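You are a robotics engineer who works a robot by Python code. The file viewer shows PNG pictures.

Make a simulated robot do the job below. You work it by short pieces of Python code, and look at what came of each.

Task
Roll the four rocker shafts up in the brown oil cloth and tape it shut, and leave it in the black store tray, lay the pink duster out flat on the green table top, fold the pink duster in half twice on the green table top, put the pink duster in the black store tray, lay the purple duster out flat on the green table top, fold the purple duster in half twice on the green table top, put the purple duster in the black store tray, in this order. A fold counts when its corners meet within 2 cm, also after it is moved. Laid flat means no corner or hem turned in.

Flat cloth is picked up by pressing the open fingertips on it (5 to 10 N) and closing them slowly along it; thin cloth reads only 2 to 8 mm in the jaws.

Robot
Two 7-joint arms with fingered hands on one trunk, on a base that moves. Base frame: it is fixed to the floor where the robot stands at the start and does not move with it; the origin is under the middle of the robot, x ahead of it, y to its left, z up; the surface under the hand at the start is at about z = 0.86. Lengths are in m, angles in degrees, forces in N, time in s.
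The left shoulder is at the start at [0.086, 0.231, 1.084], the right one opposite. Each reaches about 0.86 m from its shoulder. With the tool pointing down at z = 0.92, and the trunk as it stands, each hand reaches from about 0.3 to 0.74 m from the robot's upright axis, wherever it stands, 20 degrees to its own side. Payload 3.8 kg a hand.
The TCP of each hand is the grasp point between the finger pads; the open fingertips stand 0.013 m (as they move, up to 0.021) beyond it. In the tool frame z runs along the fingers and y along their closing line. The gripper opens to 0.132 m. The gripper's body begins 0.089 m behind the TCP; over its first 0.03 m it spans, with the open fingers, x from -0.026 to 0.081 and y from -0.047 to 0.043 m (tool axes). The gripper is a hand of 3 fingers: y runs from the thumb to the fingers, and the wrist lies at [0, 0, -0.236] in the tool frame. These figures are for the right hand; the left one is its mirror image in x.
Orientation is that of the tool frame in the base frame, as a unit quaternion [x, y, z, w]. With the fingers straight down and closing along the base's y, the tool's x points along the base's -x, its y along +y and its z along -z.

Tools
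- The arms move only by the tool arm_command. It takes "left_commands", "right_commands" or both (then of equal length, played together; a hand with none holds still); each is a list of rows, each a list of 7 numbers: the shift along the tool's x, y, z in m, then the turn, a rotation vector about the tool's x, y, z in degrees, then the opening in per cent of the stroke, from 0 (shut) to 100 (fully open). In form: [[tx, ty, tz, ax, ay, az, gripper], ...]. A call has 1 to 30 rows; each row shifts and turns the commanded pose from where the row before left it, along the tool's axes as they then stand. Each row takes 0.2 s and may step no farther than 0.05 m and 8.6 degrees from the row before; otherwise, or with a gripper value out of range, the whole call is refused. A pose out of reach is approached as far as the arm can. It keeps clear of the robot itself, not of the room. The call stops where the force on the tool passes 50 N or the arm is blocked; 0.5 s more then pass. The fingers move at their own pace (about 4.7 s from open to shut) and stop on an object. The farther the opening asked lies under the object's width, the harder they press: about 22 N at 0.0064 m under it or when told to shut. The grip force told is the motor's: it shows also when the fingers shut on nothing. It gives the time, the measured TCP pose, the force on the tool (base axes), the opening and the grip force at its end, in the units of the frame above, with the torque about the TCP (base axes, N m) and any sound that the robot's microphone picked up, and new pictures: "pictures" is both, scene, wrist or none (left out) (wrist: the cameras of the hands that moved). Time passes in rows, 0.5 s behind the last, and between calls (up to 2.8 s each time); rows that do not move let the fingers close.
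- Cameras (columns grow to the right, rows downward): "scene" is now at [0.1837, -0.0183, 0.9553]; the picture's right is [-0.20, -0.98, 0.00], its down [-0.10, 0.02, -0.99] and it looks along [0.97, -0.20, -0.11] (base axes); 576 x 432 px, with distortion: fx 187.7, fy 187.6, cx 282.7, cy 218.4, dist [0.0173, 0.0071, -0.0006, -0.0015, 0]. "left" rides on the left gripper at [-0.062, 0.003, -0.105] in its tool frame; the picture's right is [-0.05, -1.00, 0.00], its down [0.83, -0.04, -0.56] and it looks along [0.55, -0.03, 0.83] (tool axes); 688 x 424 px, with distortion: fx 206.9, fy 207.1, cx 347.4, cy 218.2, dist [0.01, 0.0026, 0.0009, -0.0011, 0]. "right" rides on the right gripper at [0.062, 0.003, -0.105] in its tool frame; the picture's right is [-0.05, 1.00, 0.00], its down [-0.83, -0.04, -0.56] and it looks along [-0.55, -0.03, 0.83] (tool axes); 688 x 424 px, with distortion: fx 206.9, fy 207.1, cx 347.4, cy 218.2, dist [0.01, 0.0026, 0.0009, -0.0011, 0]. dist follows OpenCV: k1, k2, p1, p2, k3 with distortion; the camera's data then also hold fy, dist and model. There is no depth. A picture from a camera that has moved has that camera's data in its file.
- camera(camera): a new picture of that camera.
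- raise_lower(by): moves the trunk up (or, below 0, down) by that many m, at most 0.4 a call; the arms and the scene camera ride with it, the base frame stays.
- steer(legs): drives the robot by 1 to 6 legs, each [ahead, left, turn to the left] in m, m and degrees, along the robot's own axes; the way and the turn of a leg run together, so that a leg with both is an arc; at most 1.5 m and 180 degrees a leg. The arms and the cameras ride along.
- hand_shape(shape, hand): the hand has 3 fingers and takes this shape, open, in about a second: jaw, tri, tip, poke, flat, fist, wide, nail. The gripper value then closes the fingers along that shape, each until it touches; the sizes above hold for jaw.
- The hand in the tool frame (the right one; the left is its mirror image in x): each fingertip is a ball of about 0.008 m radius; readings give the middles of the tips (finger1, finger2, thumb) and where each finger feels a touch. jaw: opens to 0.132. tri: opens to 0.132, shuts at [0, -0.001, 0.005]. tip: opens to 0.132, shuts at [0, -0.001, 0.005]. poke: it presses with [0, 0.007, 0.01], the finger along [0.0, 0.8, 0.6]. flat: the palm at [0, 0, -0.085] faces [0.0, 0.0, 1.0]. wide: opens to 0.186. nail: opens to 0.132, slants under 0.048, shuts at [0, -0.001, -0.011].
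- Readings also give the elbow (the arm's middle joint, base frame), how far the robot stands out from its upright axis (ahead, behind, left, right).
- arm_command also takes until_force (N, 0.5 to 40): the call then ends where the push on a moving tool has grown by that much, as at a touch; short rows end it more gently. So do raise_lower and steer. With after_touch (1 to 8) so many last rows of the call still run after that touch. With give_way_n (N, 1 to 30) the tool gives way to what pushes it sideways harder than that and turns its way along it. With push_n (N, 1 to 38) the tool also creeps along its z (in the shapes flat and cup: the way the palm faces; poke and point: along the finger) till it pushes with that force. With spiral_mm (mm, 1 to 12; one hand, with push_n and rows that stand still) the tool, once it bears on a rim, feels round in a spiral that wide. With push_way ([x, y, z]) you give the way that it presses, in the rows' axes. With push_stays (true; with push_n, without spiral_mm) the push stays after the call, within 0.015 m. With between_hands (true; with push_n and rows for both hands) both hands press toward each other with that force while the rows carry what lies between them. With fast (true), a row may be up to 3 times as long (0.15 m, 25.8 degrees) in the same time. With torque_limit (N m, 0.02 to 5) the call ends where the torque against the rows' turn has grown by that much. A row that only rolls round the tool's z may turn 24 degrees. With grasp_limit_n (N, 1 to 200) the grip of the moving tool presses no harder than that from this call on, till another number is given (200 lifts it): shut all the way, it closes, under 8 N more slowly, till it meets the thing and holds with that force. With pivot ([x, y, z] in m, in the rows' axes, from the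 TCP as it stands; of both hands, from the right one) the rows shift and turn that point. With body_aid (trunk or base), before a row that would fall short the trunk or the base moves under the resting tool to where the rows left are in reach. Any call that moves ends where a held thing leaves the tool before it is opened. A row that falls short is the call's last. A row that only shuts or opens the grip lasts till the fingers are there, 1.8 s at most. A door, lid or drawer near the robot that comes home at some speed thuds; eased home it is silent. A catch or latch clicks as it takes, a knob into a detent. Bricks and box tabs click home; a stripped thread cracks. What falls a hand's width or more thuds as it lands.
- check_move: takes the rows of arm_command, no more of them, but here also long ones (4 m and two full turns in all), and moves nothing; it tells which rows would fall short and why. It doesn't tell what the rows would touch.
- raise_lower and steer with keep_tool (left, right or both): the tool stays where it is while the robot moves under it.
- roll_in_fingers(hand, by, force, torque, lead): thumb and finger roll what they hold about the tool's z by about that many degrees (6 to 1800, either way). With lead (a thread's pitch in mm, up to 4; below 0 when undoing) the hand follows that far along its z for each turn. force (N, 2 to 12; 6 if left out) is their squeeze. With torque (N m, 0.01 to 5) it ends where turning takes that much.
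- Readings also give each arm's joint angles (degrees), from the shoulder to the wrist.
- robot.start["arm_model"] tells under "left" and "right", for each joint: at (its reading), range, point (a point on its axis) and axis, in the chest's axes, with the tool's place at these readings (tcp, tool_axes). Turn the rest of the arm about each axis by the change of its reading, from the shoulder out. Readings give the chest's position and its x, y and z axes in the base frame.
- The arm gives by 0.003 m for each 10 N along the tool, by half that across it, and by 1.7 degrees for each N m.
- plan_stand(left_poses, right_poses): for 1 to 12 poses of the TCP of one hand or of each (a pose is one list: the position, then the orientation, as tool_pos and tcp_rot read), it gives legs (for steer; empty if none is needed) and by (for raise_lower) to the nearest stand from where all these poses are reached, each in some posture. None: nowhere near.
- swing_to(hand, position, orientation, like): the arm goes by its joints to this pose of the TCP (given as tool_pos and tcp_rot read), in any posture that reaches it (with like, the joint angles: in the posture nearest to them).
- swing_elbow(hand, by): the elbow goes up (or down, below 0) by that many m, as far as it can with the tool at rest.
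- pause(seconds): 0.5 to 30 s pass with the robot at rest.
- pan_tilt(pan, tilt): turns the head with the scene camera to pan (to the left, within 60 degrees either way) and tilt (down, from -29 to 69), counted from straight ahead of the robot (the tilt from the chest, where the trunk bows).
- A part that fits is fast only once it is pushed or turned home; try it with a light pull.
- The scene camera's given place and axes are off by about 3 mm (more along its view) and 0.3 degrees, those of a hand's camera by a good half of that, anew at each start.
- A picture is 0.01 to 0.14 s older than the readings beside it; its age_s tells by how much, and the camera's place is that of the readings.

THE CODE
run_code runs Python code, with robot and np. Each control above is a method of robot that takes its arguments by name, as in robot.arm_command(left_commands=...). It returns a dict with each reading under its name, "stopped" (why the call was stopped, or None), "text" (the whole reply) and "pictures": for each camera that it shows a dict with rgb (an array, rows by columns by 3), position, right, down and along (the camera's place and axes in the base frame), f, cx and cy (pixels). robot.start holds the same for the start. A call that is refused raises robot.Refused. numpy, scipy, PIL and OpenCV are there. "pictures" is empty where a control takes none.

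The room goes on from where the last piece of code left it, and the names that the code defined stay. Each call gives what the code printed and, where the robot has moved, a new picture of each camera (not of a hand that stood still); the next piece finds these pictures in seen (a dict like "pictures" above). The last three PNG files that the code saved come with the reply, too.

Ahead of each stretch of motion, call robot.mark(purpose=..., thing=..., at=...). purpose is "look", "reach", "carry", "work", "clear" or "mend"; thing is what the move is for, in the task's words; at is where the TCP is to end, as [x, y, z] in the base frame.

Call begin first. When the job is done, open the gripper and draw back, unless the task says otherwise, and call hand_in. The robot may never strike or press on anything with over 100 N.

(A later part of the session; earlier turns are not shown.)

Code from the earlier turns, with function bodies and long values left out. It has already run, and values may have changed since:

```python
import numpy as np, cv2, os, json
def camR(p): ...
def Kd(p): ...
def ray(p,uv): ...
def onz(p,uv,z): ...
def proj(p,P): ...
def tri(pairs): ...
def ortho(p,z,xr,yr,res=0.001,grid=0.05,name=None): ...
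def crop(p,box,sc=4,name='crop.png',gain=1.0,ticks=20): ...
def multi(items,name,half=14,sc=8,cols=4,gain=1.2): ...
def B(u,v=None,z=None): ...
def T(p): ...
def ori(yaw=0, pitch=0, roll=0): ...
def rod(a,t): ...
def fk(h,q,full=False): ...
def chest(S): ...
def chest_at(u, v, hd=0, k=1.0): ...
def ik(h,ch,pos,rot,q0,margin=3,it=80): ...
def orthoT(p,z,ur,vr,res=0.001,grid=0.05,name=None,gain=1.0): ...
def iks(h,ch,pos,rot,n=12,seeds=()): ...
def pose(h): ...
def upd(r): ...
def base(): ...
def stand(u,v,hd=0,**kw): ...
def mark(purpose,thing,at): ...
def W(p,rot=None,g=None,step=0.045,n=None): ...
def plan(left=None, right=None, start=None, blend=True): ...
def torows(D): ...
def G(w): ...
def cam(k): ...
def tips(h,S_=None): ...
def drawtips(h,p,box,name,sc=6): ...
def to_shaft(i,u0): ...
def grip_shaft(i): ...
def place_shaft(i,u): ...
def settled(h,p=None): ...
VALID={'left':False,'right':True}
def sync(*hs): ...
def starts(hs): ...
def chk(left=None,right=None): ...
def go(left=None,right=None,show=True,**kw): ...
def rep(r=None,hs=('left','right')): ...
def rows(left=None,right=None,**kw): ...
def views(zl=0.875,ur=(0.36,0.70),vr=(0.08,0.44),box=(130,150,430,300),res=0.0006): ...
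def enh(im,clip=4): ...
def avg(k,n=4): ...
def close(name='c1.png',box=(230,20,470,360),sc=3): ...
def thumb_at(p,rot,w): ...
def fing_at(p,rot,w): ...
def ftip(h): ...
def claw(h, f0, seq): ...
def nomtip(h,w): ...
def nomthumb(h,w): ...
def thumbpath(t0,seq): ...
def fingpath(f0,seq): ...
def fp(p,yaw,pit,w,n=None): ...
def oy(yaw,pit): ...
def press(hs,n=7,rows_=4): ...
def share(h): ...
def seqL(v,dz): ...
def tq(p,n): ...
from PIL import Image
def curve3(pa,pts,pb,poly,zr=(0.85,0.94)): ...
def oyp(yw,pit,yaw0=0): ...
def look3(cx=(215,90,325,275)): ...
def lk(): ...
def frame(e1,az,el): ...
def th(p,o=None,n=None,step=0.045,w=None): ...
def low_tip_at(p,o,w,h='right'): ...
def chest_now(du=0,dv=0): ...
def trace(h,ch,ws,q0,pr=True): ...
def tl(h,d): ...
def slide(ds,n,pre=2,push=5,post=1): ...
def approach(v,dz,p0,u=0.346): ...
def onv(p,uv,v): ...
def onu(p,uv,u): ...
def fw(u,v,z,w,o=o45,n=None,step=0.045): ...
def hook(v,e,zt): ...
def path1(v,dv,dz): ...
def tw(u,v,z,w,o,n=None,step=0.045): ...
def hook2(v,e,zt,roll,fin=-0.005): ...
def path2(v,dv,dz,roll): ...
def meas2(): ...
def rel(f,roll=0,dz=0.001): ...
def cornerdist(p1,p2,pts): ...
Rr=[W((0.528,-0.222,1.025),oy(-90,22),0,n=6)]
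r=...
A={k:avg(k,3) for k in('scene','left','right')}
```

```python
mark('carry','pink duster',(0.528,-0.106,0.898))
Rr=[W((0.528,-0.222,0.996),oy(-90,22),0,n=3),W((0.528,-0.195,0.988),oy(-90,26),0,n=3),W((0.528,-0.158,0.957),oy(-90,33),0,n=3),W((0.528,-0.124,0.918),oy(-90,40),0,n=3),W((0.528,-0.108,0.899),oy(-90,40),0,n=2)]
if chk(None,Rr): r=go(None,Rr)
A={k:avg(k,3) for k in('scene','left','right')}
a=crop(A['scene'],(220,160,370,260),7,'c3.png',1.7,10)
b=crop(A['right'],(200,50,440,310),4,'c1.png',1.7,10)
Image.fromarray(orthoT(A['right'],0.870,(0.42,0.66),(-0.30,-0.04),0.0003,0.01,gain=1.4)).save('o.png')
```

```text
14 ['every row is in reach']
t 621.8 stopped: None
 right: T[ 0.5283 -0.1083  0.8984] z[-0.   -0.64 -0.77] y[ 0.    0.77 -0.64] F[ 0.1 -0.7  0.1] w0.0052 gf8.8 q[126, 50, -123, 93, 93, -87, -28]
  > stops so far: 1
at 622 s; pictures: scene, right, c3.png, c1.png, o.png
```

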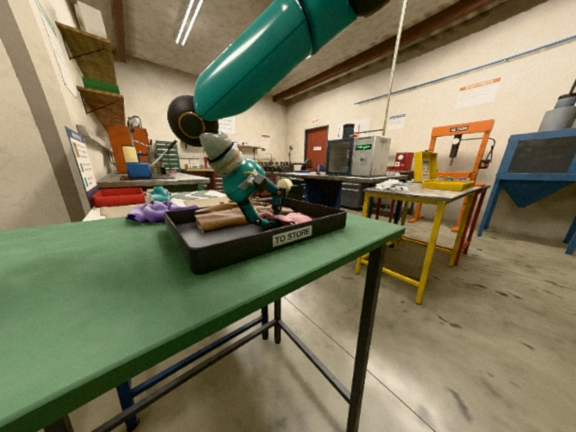

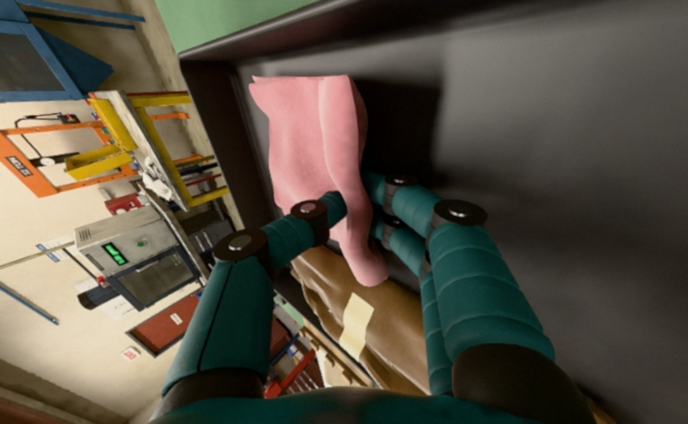

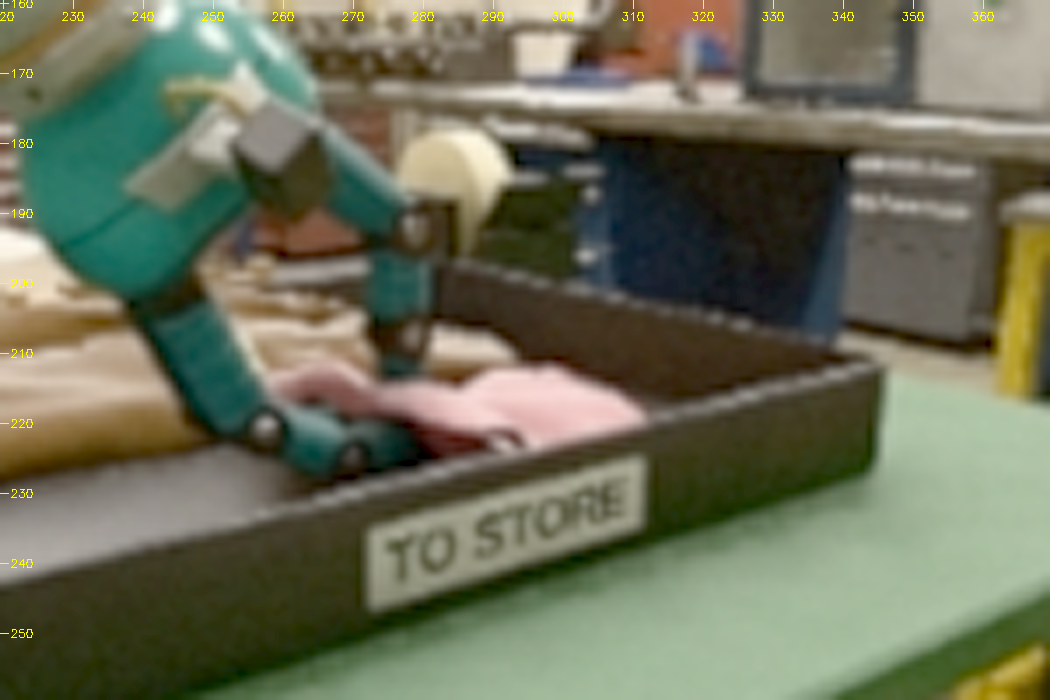

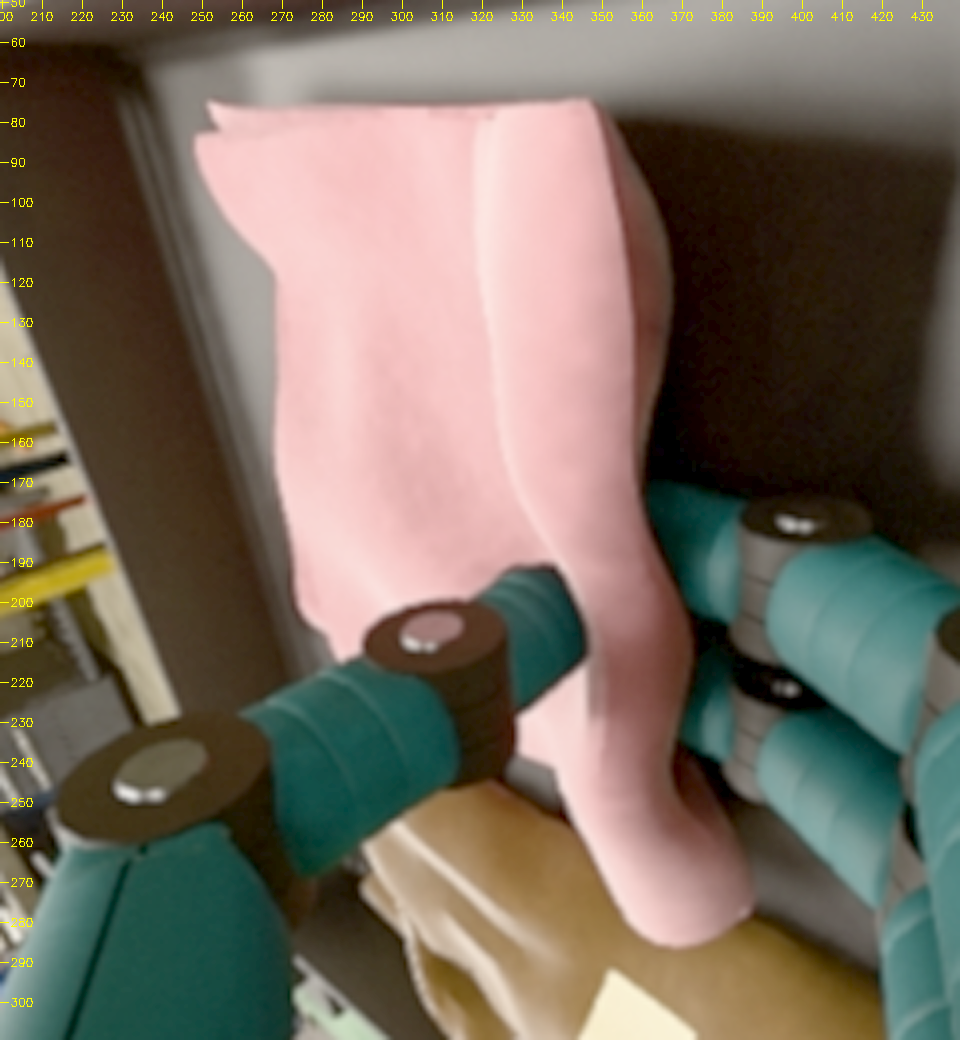

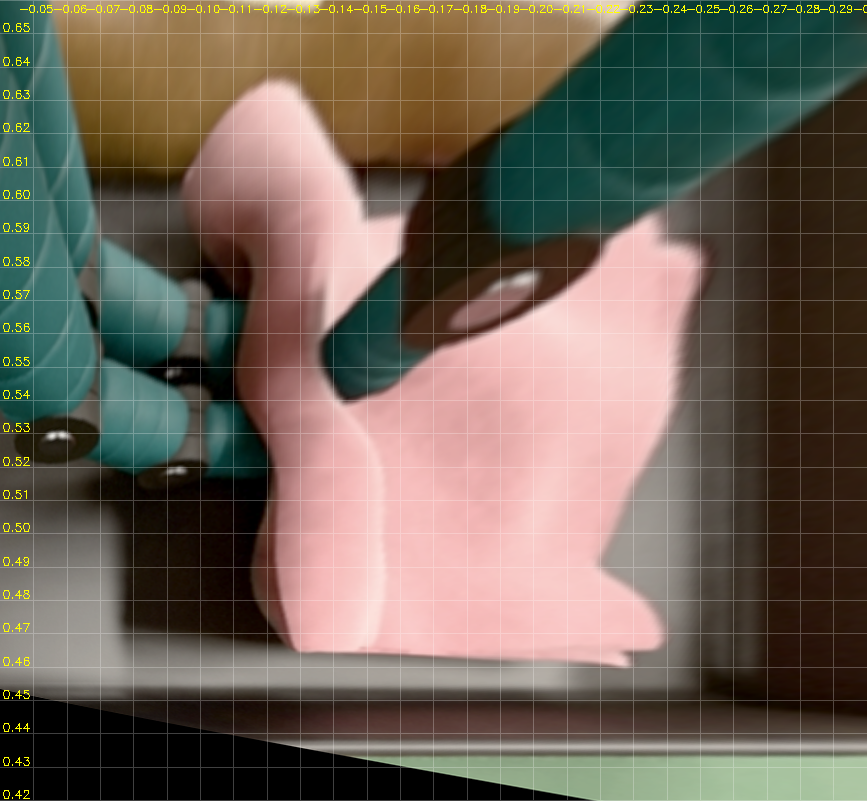

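```python
f=ftip('right')[0];print(f)
o=oy(-90,40)
mark('clear','pink duster',(0.56,-0.15,0.97))
Rr=[fw(f[0],f[1]+0.002,f[2]-0.002,0.022,o,n=3),fw(f[0],f[1]+0.032,f[2]-0.002,0.045,o,n=4),fw(f[0],f[1]+0.05,f[2]+0.03,0.06,oy(-90,30),n=3),W((0.575,-0.165,0.965),oy(-90,5),G(0.08),n=5)]
if chk(None,Rr): r=go(None,Rr,grasp_limit_n=200)
A={k:avg(k,3) for k in('scene','left','right')}
a=crop(A['scene'],(220,160,370,260),7,'c3.png',1.7,10)
Image.fromarray(orthoT(A['right'],0.870,(0.42,0.66),(-0.30,-0.04),0.0003,0.01,gain=1.0)).save('o.png')
```

```text
[ 0.52822188 -0.1037437   0.88869603]
15 ['every row is in reach']
t 625.5 stopped: None
 right: T[ 0.5748 -0.1658  0.9645] z[ 0.   -0.08 -1.  ] y[-0.    1.   -0.08] F[ 0.2 -0.6  0.3] w0.0792 gf0.1 q[126, 72, -113, 79, 112, -78, -64]
  > stops so far: 1
at 625 s; pictures: scene, right, c3.png, o.png
```

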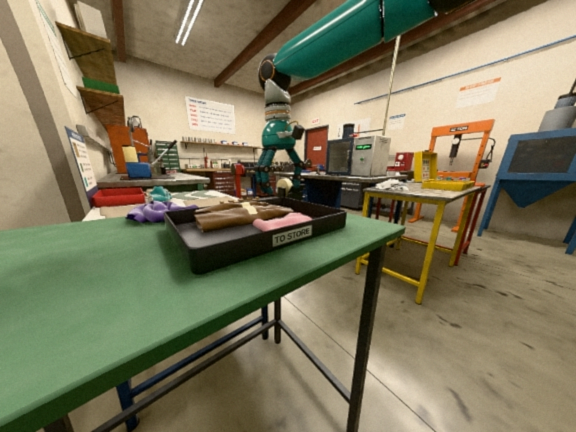

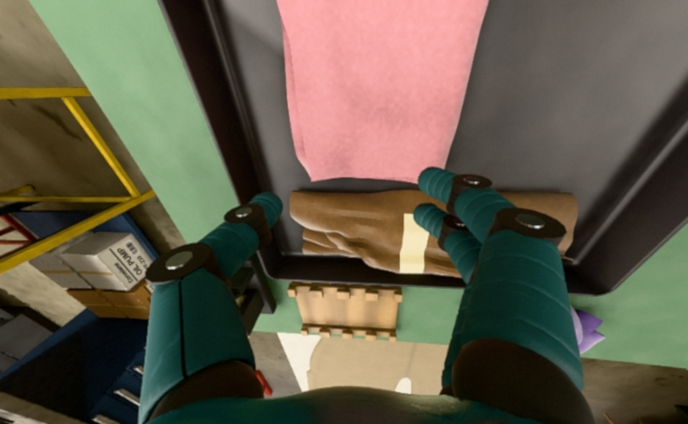

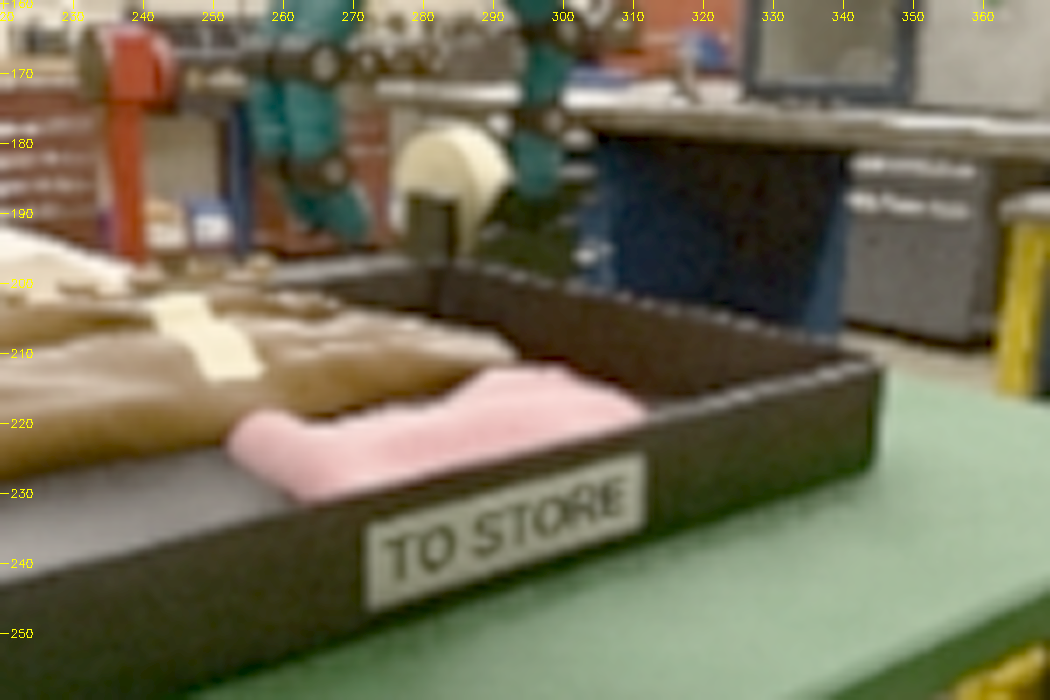

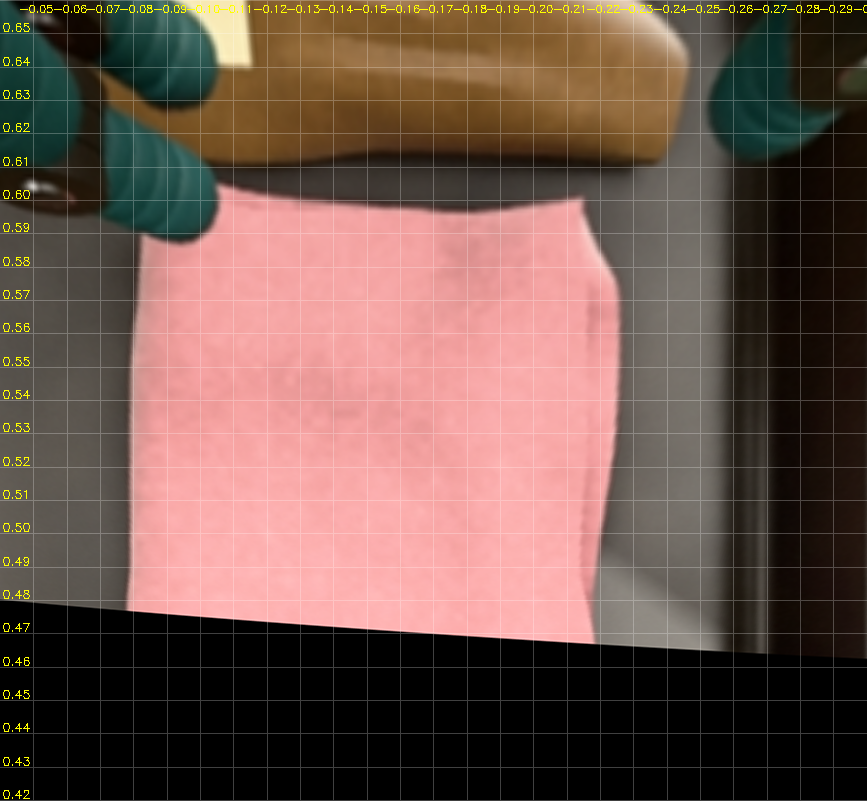

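```python
p=avg('right',6);P1=p
im=crop(p,(270,110,370,200),11,None,0.6,10);Image.fromarray(enh(im,3)).save('c1.png')
q=avg('scene',6);im=crop(q,(270,200,325,232),18,None,0.7,5);Image.fromarray(enh(im,2)).save('c3.png')
print(T(p['position']))
```

```text
[ 0.51392773 -0.15515117  1.0685    ]
at 625 s; pictures: c1.png, c3.png
```

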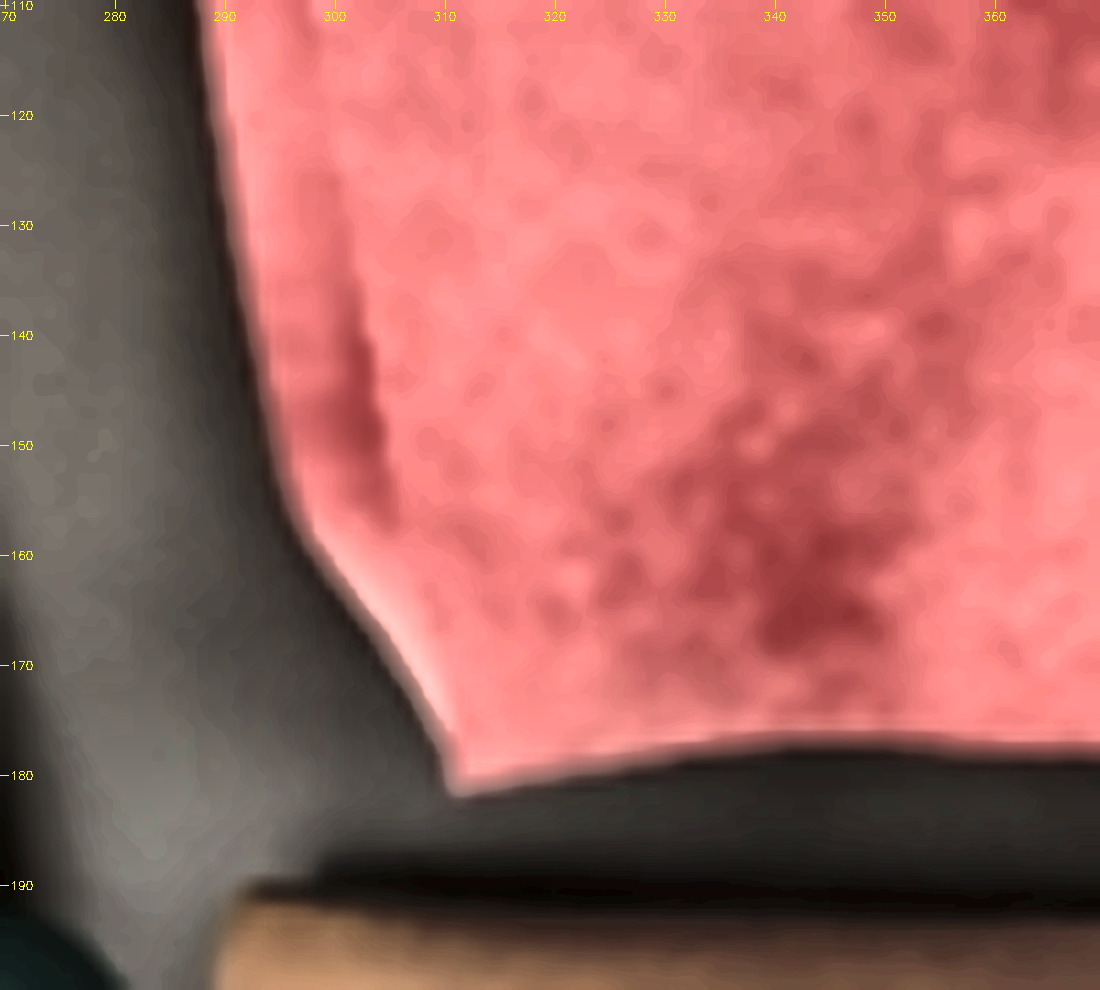

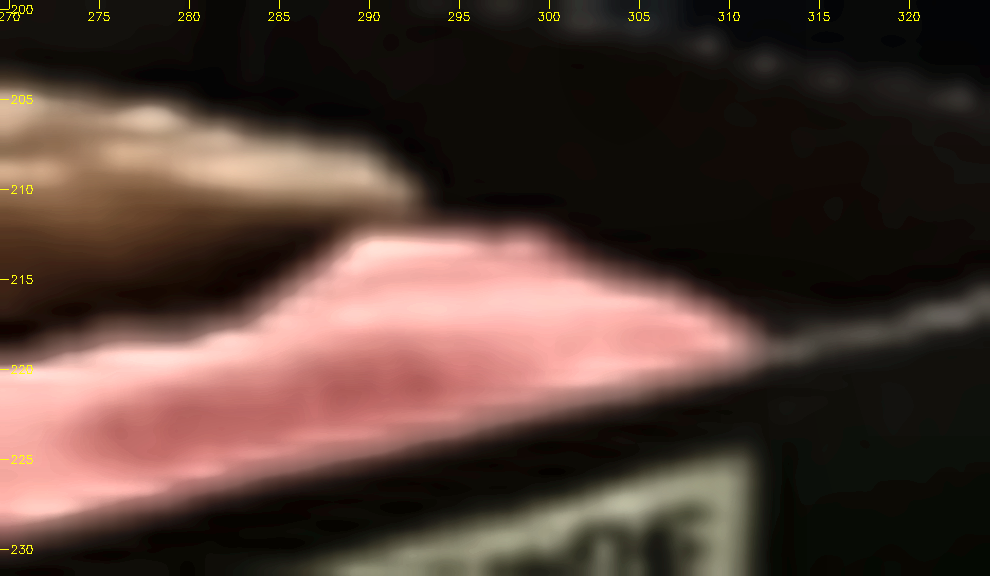

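```python
mark('look','pink duster',(0.575,-0.205,0.93))
for o in(ori(90,0,30),ori(80,5,30),ori(90,15,28),ori(70,0,30)):
    Rr=[W((0.575,-0.205,0.93),o,G(0.075),n=10)]
    if chk(None,Rr): break
else: Rr=None
if Rr:
    r=go(None,Rr)
    p=avg('right',6);P2=p;c=proj(p,B(0.58,-0.215,0.872)).astype(int);print(c,T(p['position']))
    im=crop(p,(c[0]-70,c[1]-50,c[0]+70,c[1]+50),9,None,1.0,10);Image.fromarray(enh(im,2)).save('c1.png')
```

```text
12 ['every row is in reach']
t 628.9 stopped: None
 right: T[ 0.5752 -0.2048  0.9309] z[ 0.02  0.49 -0.87] y[-1.    0.05  0.01] F[ 0.2 -0.7  0.2] w0.0747 gf0.0 q[72, 70, -34, 58, 104, -97, -172]
  > stops so far: 1
[337 125] [ 0.56816863 -0.31064093  0.9923    ]
at 629 s; pictures: scene, right, c1.png
```

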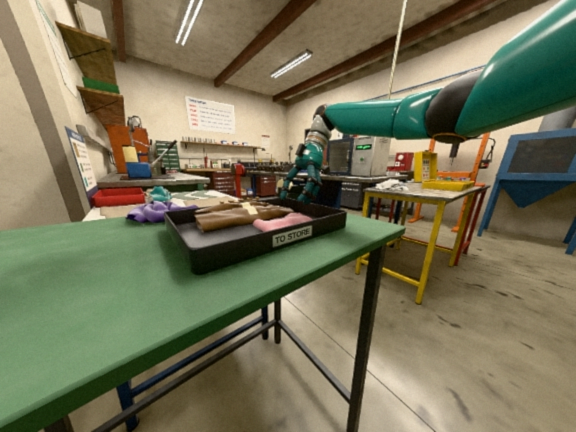

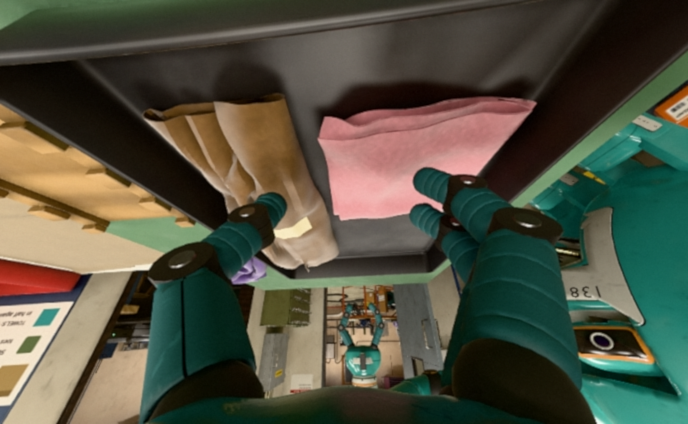

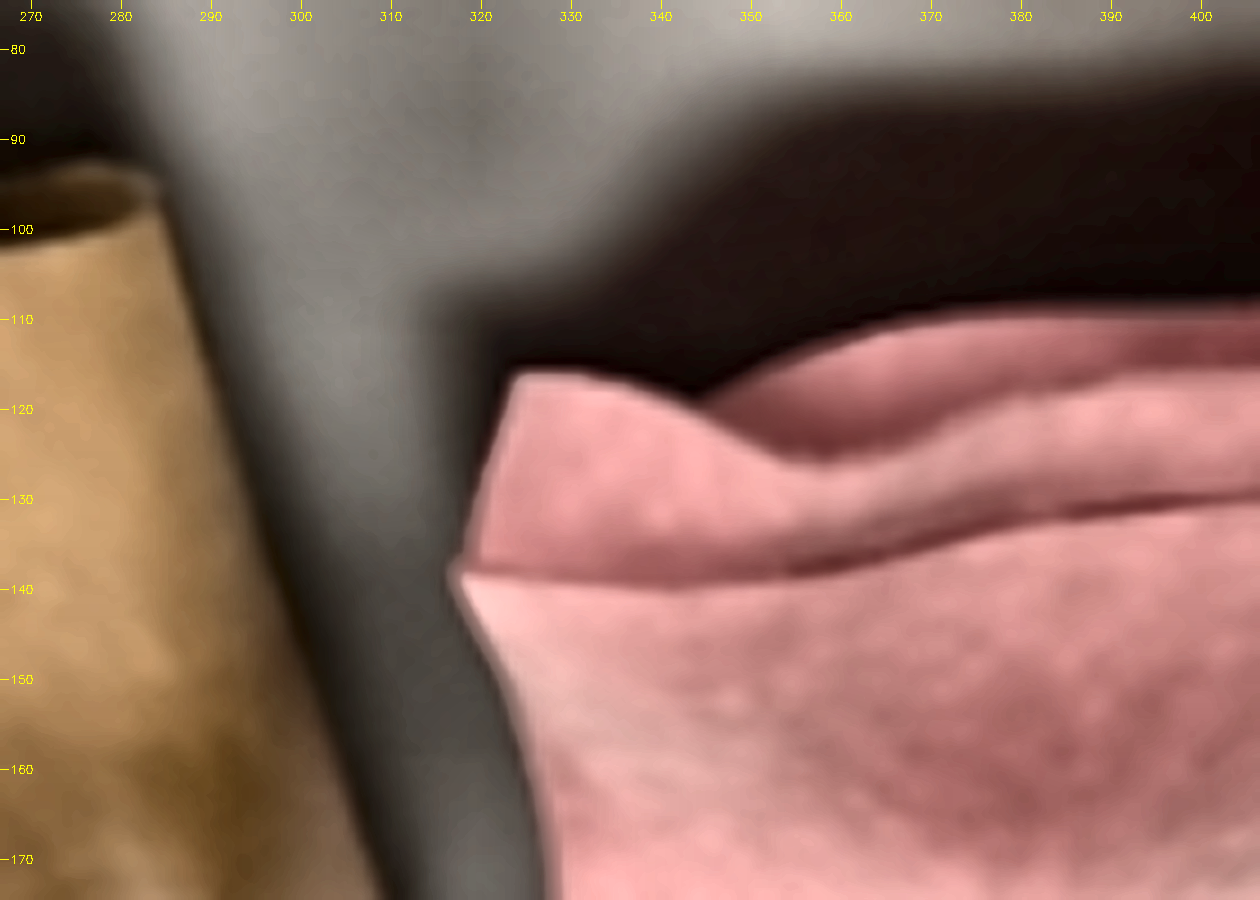

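```python
X,e_=tri([(P1,(311,181.5)),(P2,(318,138))]);print('B',T(X).round(4),e_)
print('A?',[T(onz(P2,(324,116),z)).round(4) for z in(0.868,0.875)], 'low edge',[T(onz(P2,(365,111),z)).round(4) for z in(0.868,0.875)])
mark('mend','pink duster',(0.515,-0.175,0.884))
oP=ori(90,-0.8)
Rr=[W((0.517,-0.178,0.905),oP,G(0.03),n=8),W((0.517,-0.178,0.887),oP,None,step=0.007)]
if chk(None,Rr):
    r=go(None,Rr)
    r=slide({'right':(0.0,0.075)},8,pre=3,push=4)
    p=avg('right',6);P3=p;c=proj(p,B(0.575,-0.14,0.872)).astype(int);print(c,T(p['position']))
    y0=max(c[1]-50,0);im=crop(p,(c[0]-70,y0,c[0]+110,y0+110),7,None,1.0,10);Image.fromarray(enh(im,2)).save('c1.png')
    a=crop(avg('scene',3),(220,190,340,250),9,'c3.png',1.2,10)
```

```text
B [ 0.5952 -0.2118  0.8793] [0.0016, 0.0016]
A? [array([ 0.5881, -0.2202,  0.868 ]), array([ 0.587 , -0.2253,  0.875 ])] low edge [array([ 0.5608, -0.2207,  0.868 ]), array([ 0.5612, -0.2257,  0.875 ])]
11 ['every row is in reach']
t 631.4 stopped: None
 right: T[ 0.5178 -0.175   0.8884] z[-0.03 -0.01 -1.  ] y[-1.    0.04  0.03] F[ 0.4 -0.6  0.3] w0.03 gf0.0 q[70, 74, -42, 92, 85, -97, -145]
  > stops so far: 1
t 634.4 stopped: None
 right: T[ 0.5178 -0.1008  0.8817] z[-0.02 -0.02 -1.  ] y[-1.    0.05  0.02] F[ 0.6 -2.2  4.9] w0.0303 gf0.1 q[74, 67, -44, 97, 82, -99, -134]
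  > stops so far: 1
[235 145] [ 0.51471535 -0.16140894  0.9875    ]
at 634 s; pictures: scene, right, c1.png, c3.png
```

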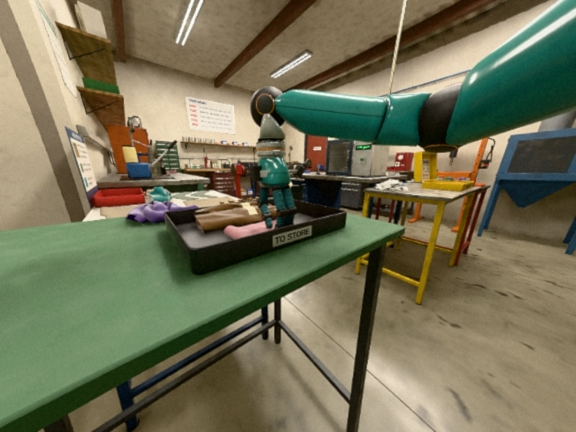

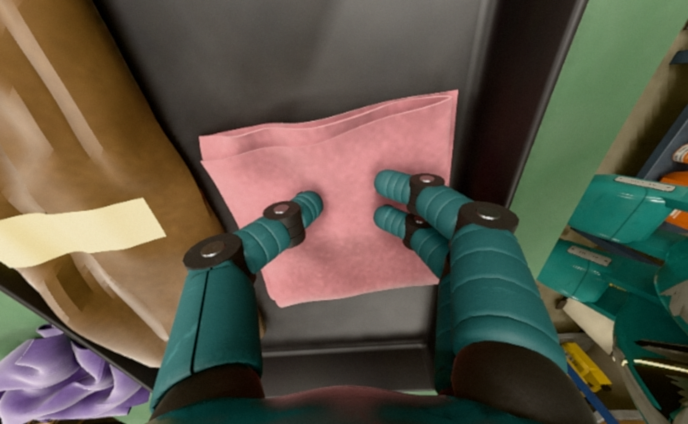

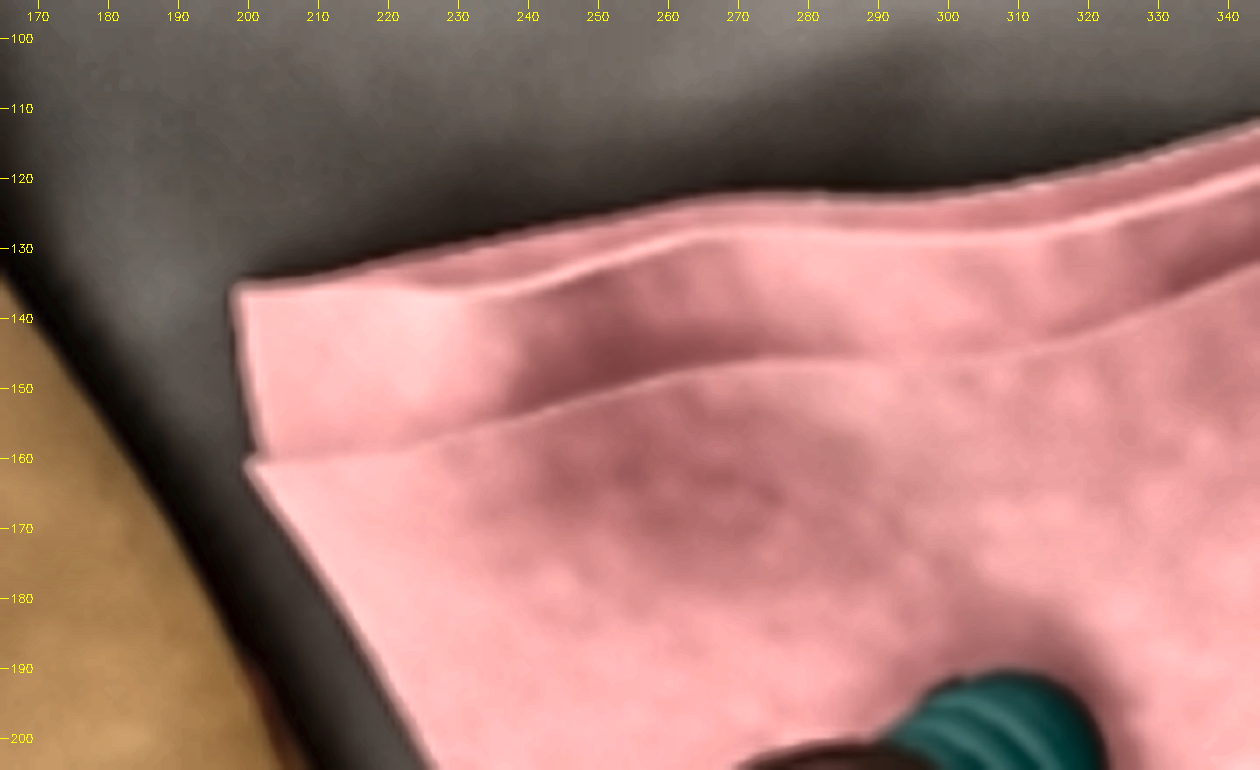

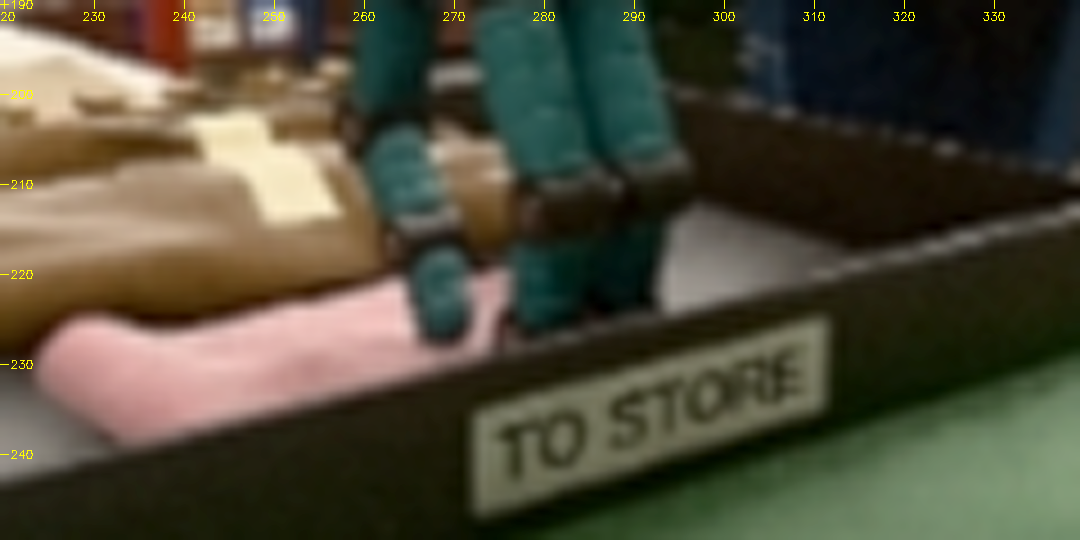

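```python
sync('right')
mark('look','pink duster',(0.575,-0.135,0.915))
Rr=[W(pose('right')[0]+[0,0,0.022],None,G(0.04),n=2),W((0.565,-0.135,0.918),ori(85,5,24),G(0.06),n=5)]
if chk(None,Rr):
    r=go(None,Rr)
    p=avg('right',8);P4=p;c=proj(p,B(0.585,-0.14,0.872)).astype(int);print(c,T(p['position']))
    y0=max(c[1]-50,0);im=crop(p,(c[0]-50,y0,c[0]+90,y0+100),9,None,1.0,10);Image.fromarray(enh(im,2)).save('c1.png')
    a=crop(avg('scene',3),(220,190,340,250),9,'c3.png',1.2,10)
```

```text
7 ['every row is in reach']
t 636.2 stopped: None
 right: T[ 0.5657 -0.1348  0.9157] z[ 0.08  0.41 -0.91] y[-0.99  0.11 -0.04] F[ 0.1 -0.6 -0.1] w0.0596 gf0.0 q[66, 70, -31, 80, 98, -88, -153]
  > stops so far: 1
[321 153] [ 0.5496184  -0.23459792  0.9848    ]
at 636 s; pictures: scene, right, c1.png, c3.png
```

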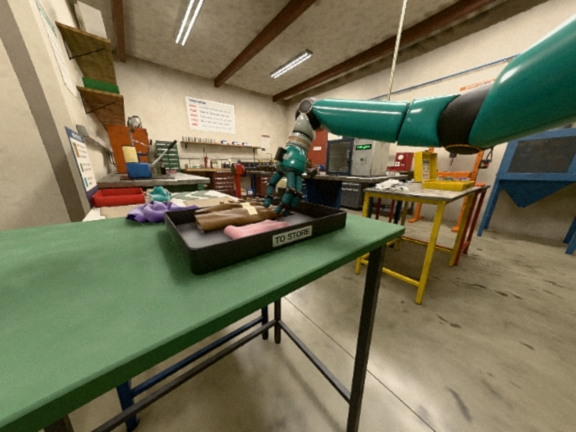

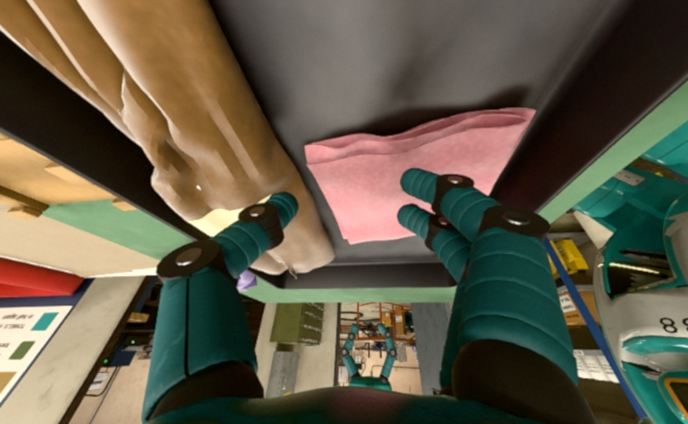

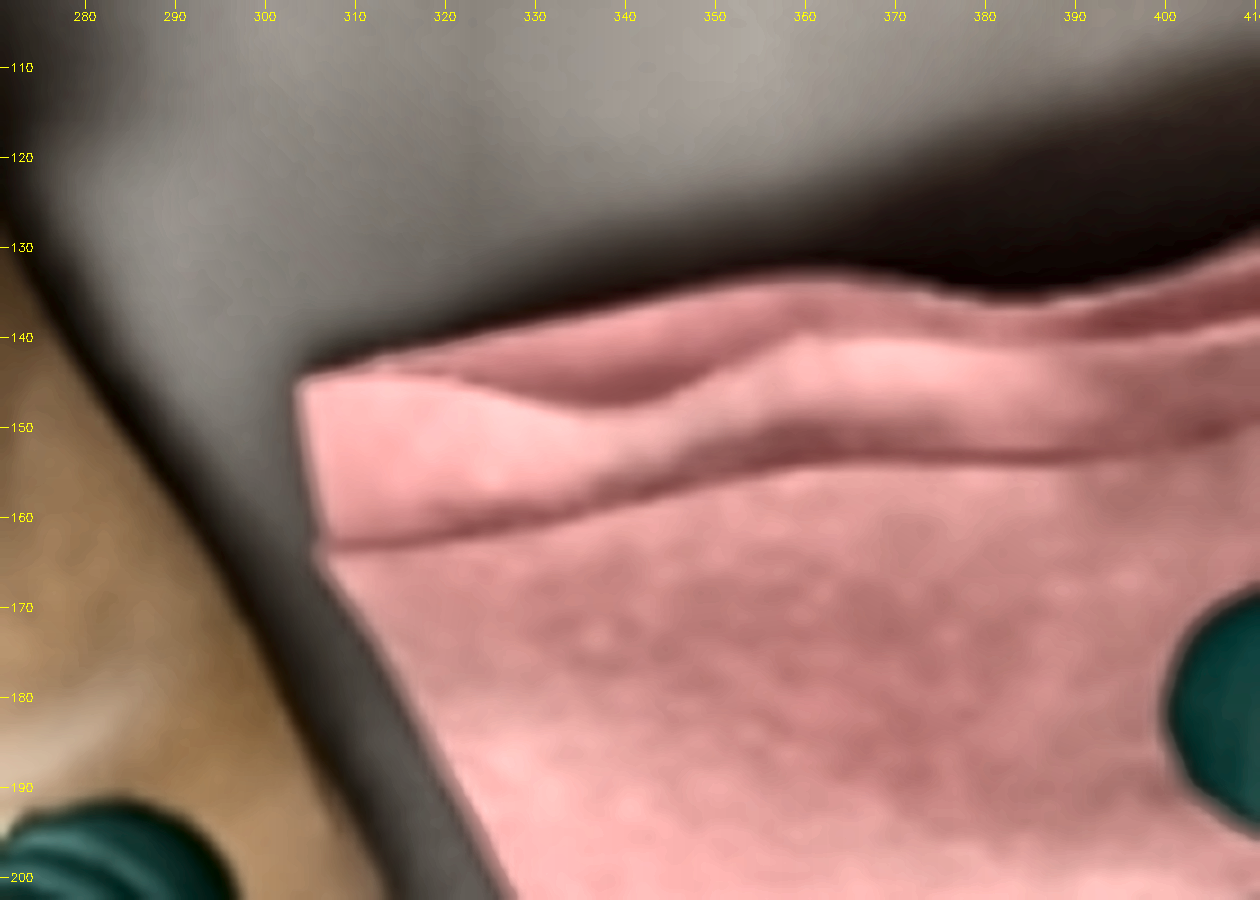

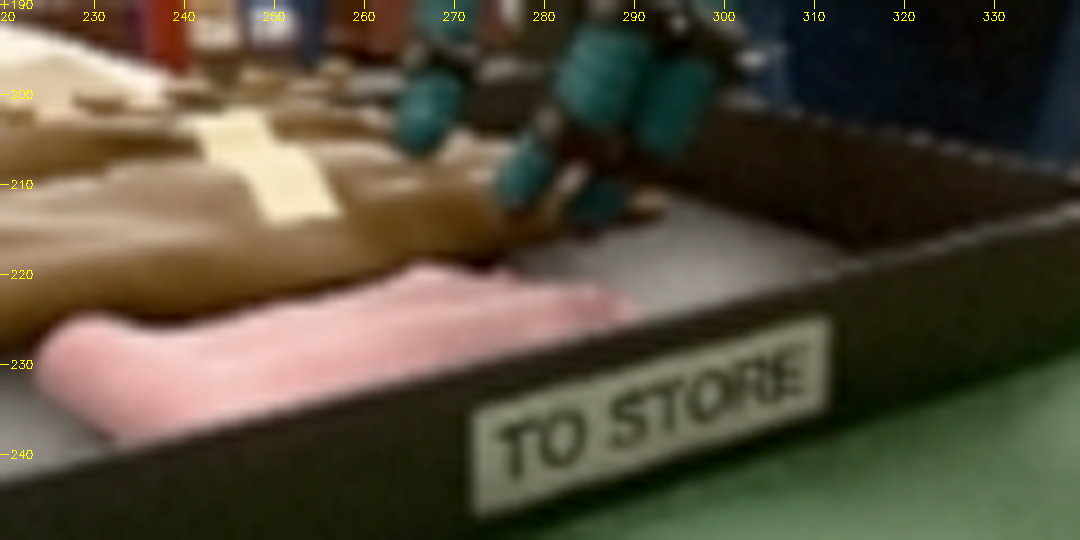

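```python
cornerdist(P3,P4,dict(A=((198,135),(303.5,144.5)),B=((200,161),(305.5,164)),C=((214,132.5),(313,142)),E=((270,122),(360,132.5)),Wv=((231,136),(338,147.5))))
print([T(onz(P4,(313,142),z)).round(4) for z in(0.866,0.869)])
a=crop(P4,(296,132,336,170),22,None,0.7,5);b=crop(P3,(192,122,232,166),19,None,0.7,5)
Image.fromarray(np.hstack([enh(a,3),enh(b,3)])).save('c1.png')
Image.fromarray(np.hstack([enh(orthoT(p_,0.868,(0.44,0.62),(-0.18,0.02),0.0003,0.01),2) for p_ in(P3,P4)])).save('o.png')
```

```text
A [ 0.5957 -0.146   0.8673] [0.0008, 0.0008]
B [ 0.5978 -0.1336  0.8727] [0.0009, 0.0009]
C [ 0.5887 -0.146   0.8652] [0.0014, 0.0014]
E [ 0.5563 -0.1484  0.8654] [0.0009, 0.0009]
Wv [ 0.5724 -0.1458  0.8757] [0.0008, 0.0008]
{'AB': 13.7, 'AC': 7.3, 'AE': 39.6, 'AWv': 24.8, 'BC': 17.0, 'BE': 44.6, 'BWv': 28.3, 'CE': 32.5, 'CWv': 19.4, 'EWv': 19.4}
[array([ 0.5898, -0.1455,  0.866 ]), array([ 0.5888, -0.1478,  0.869 ])]
at 636 s; pictures: c1.png, o.png
```

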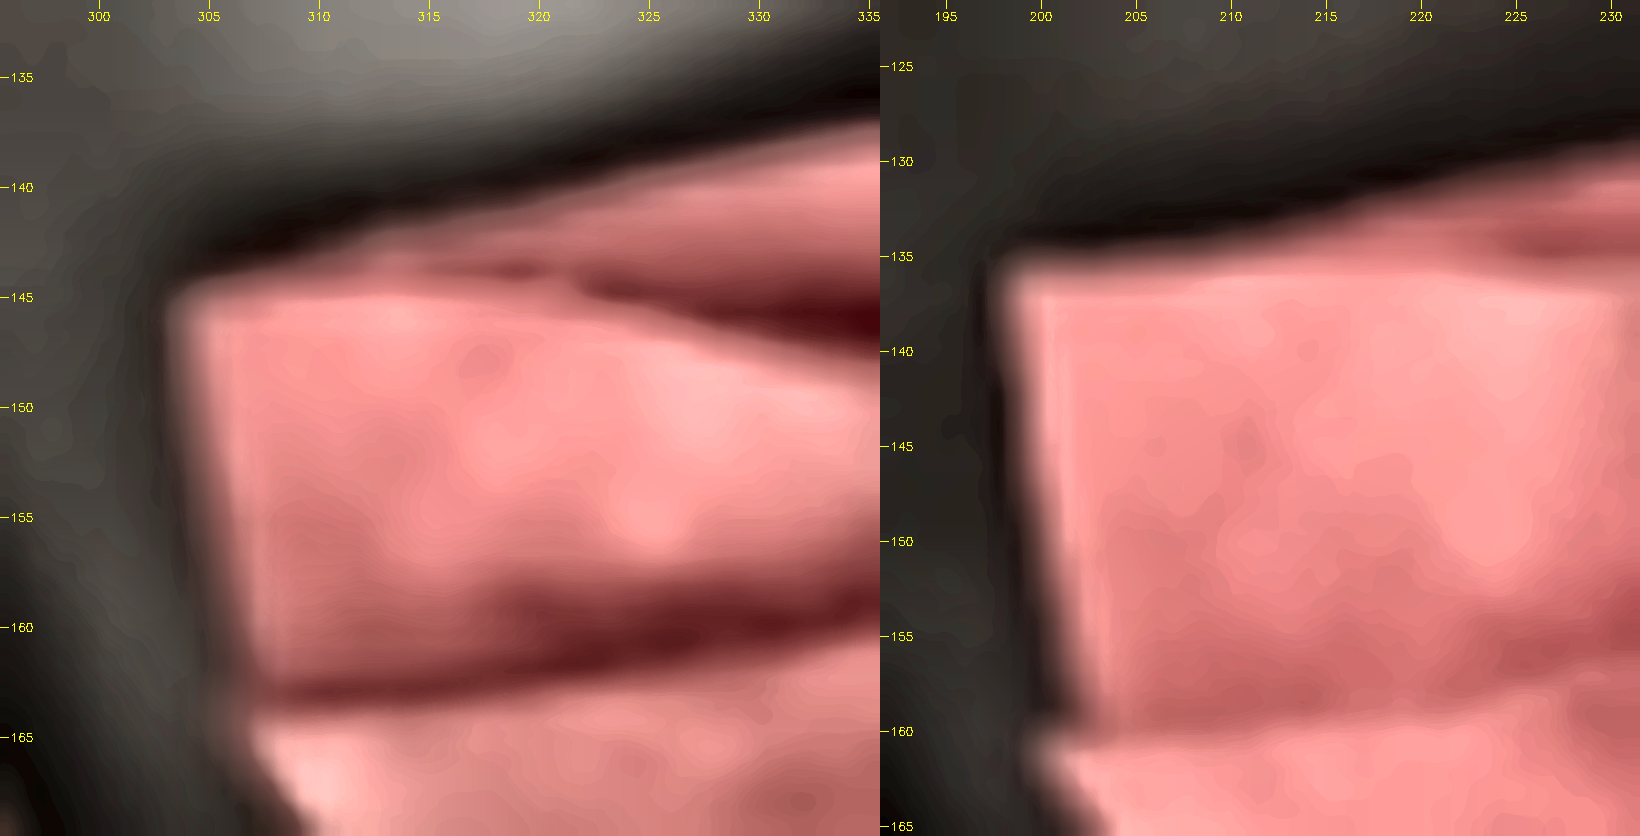

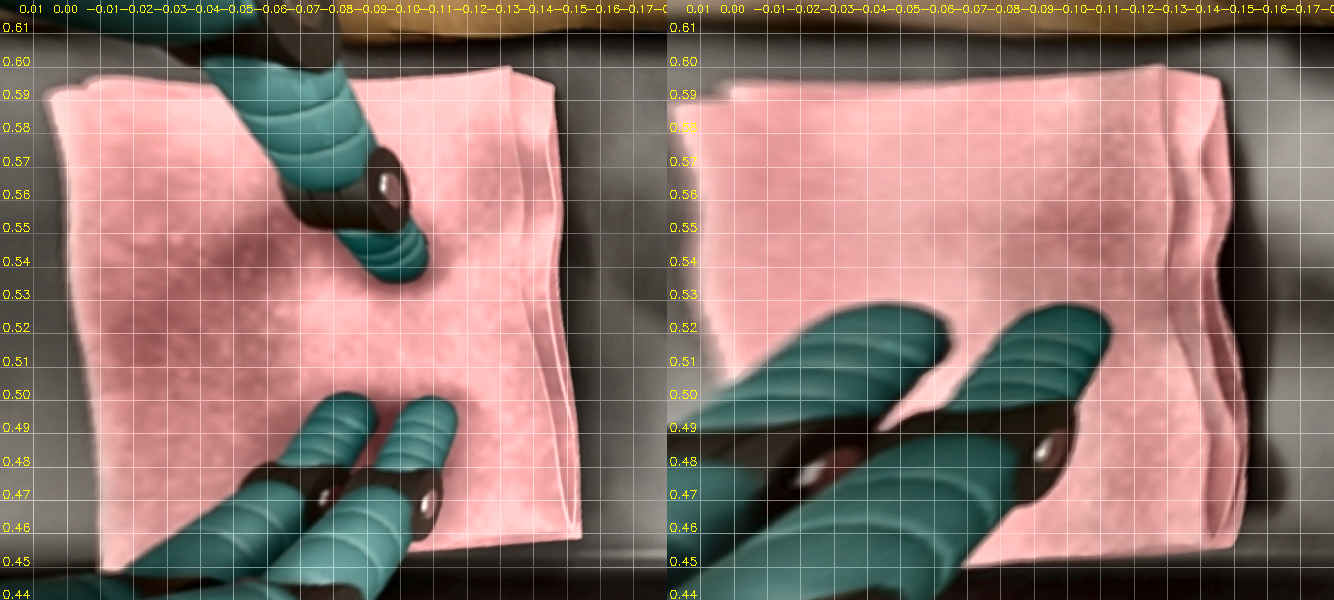

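```python
a=crop(P4,(295,95,545,175),7,None,0.8,10);b=crop(P3,(190,82,470,172),6.25,None,0.8,10)
Image.fromarray(np.vstack([enh(a,4),enh(b,4)])).save('c1.png')
a=crop(P2,(310,85,545,150),7,None,0.8,10);Image.fromarray(enh(a,4)).save('c2.png')
```

```text
at 636 s; pictures: c1.png, c2.png
```

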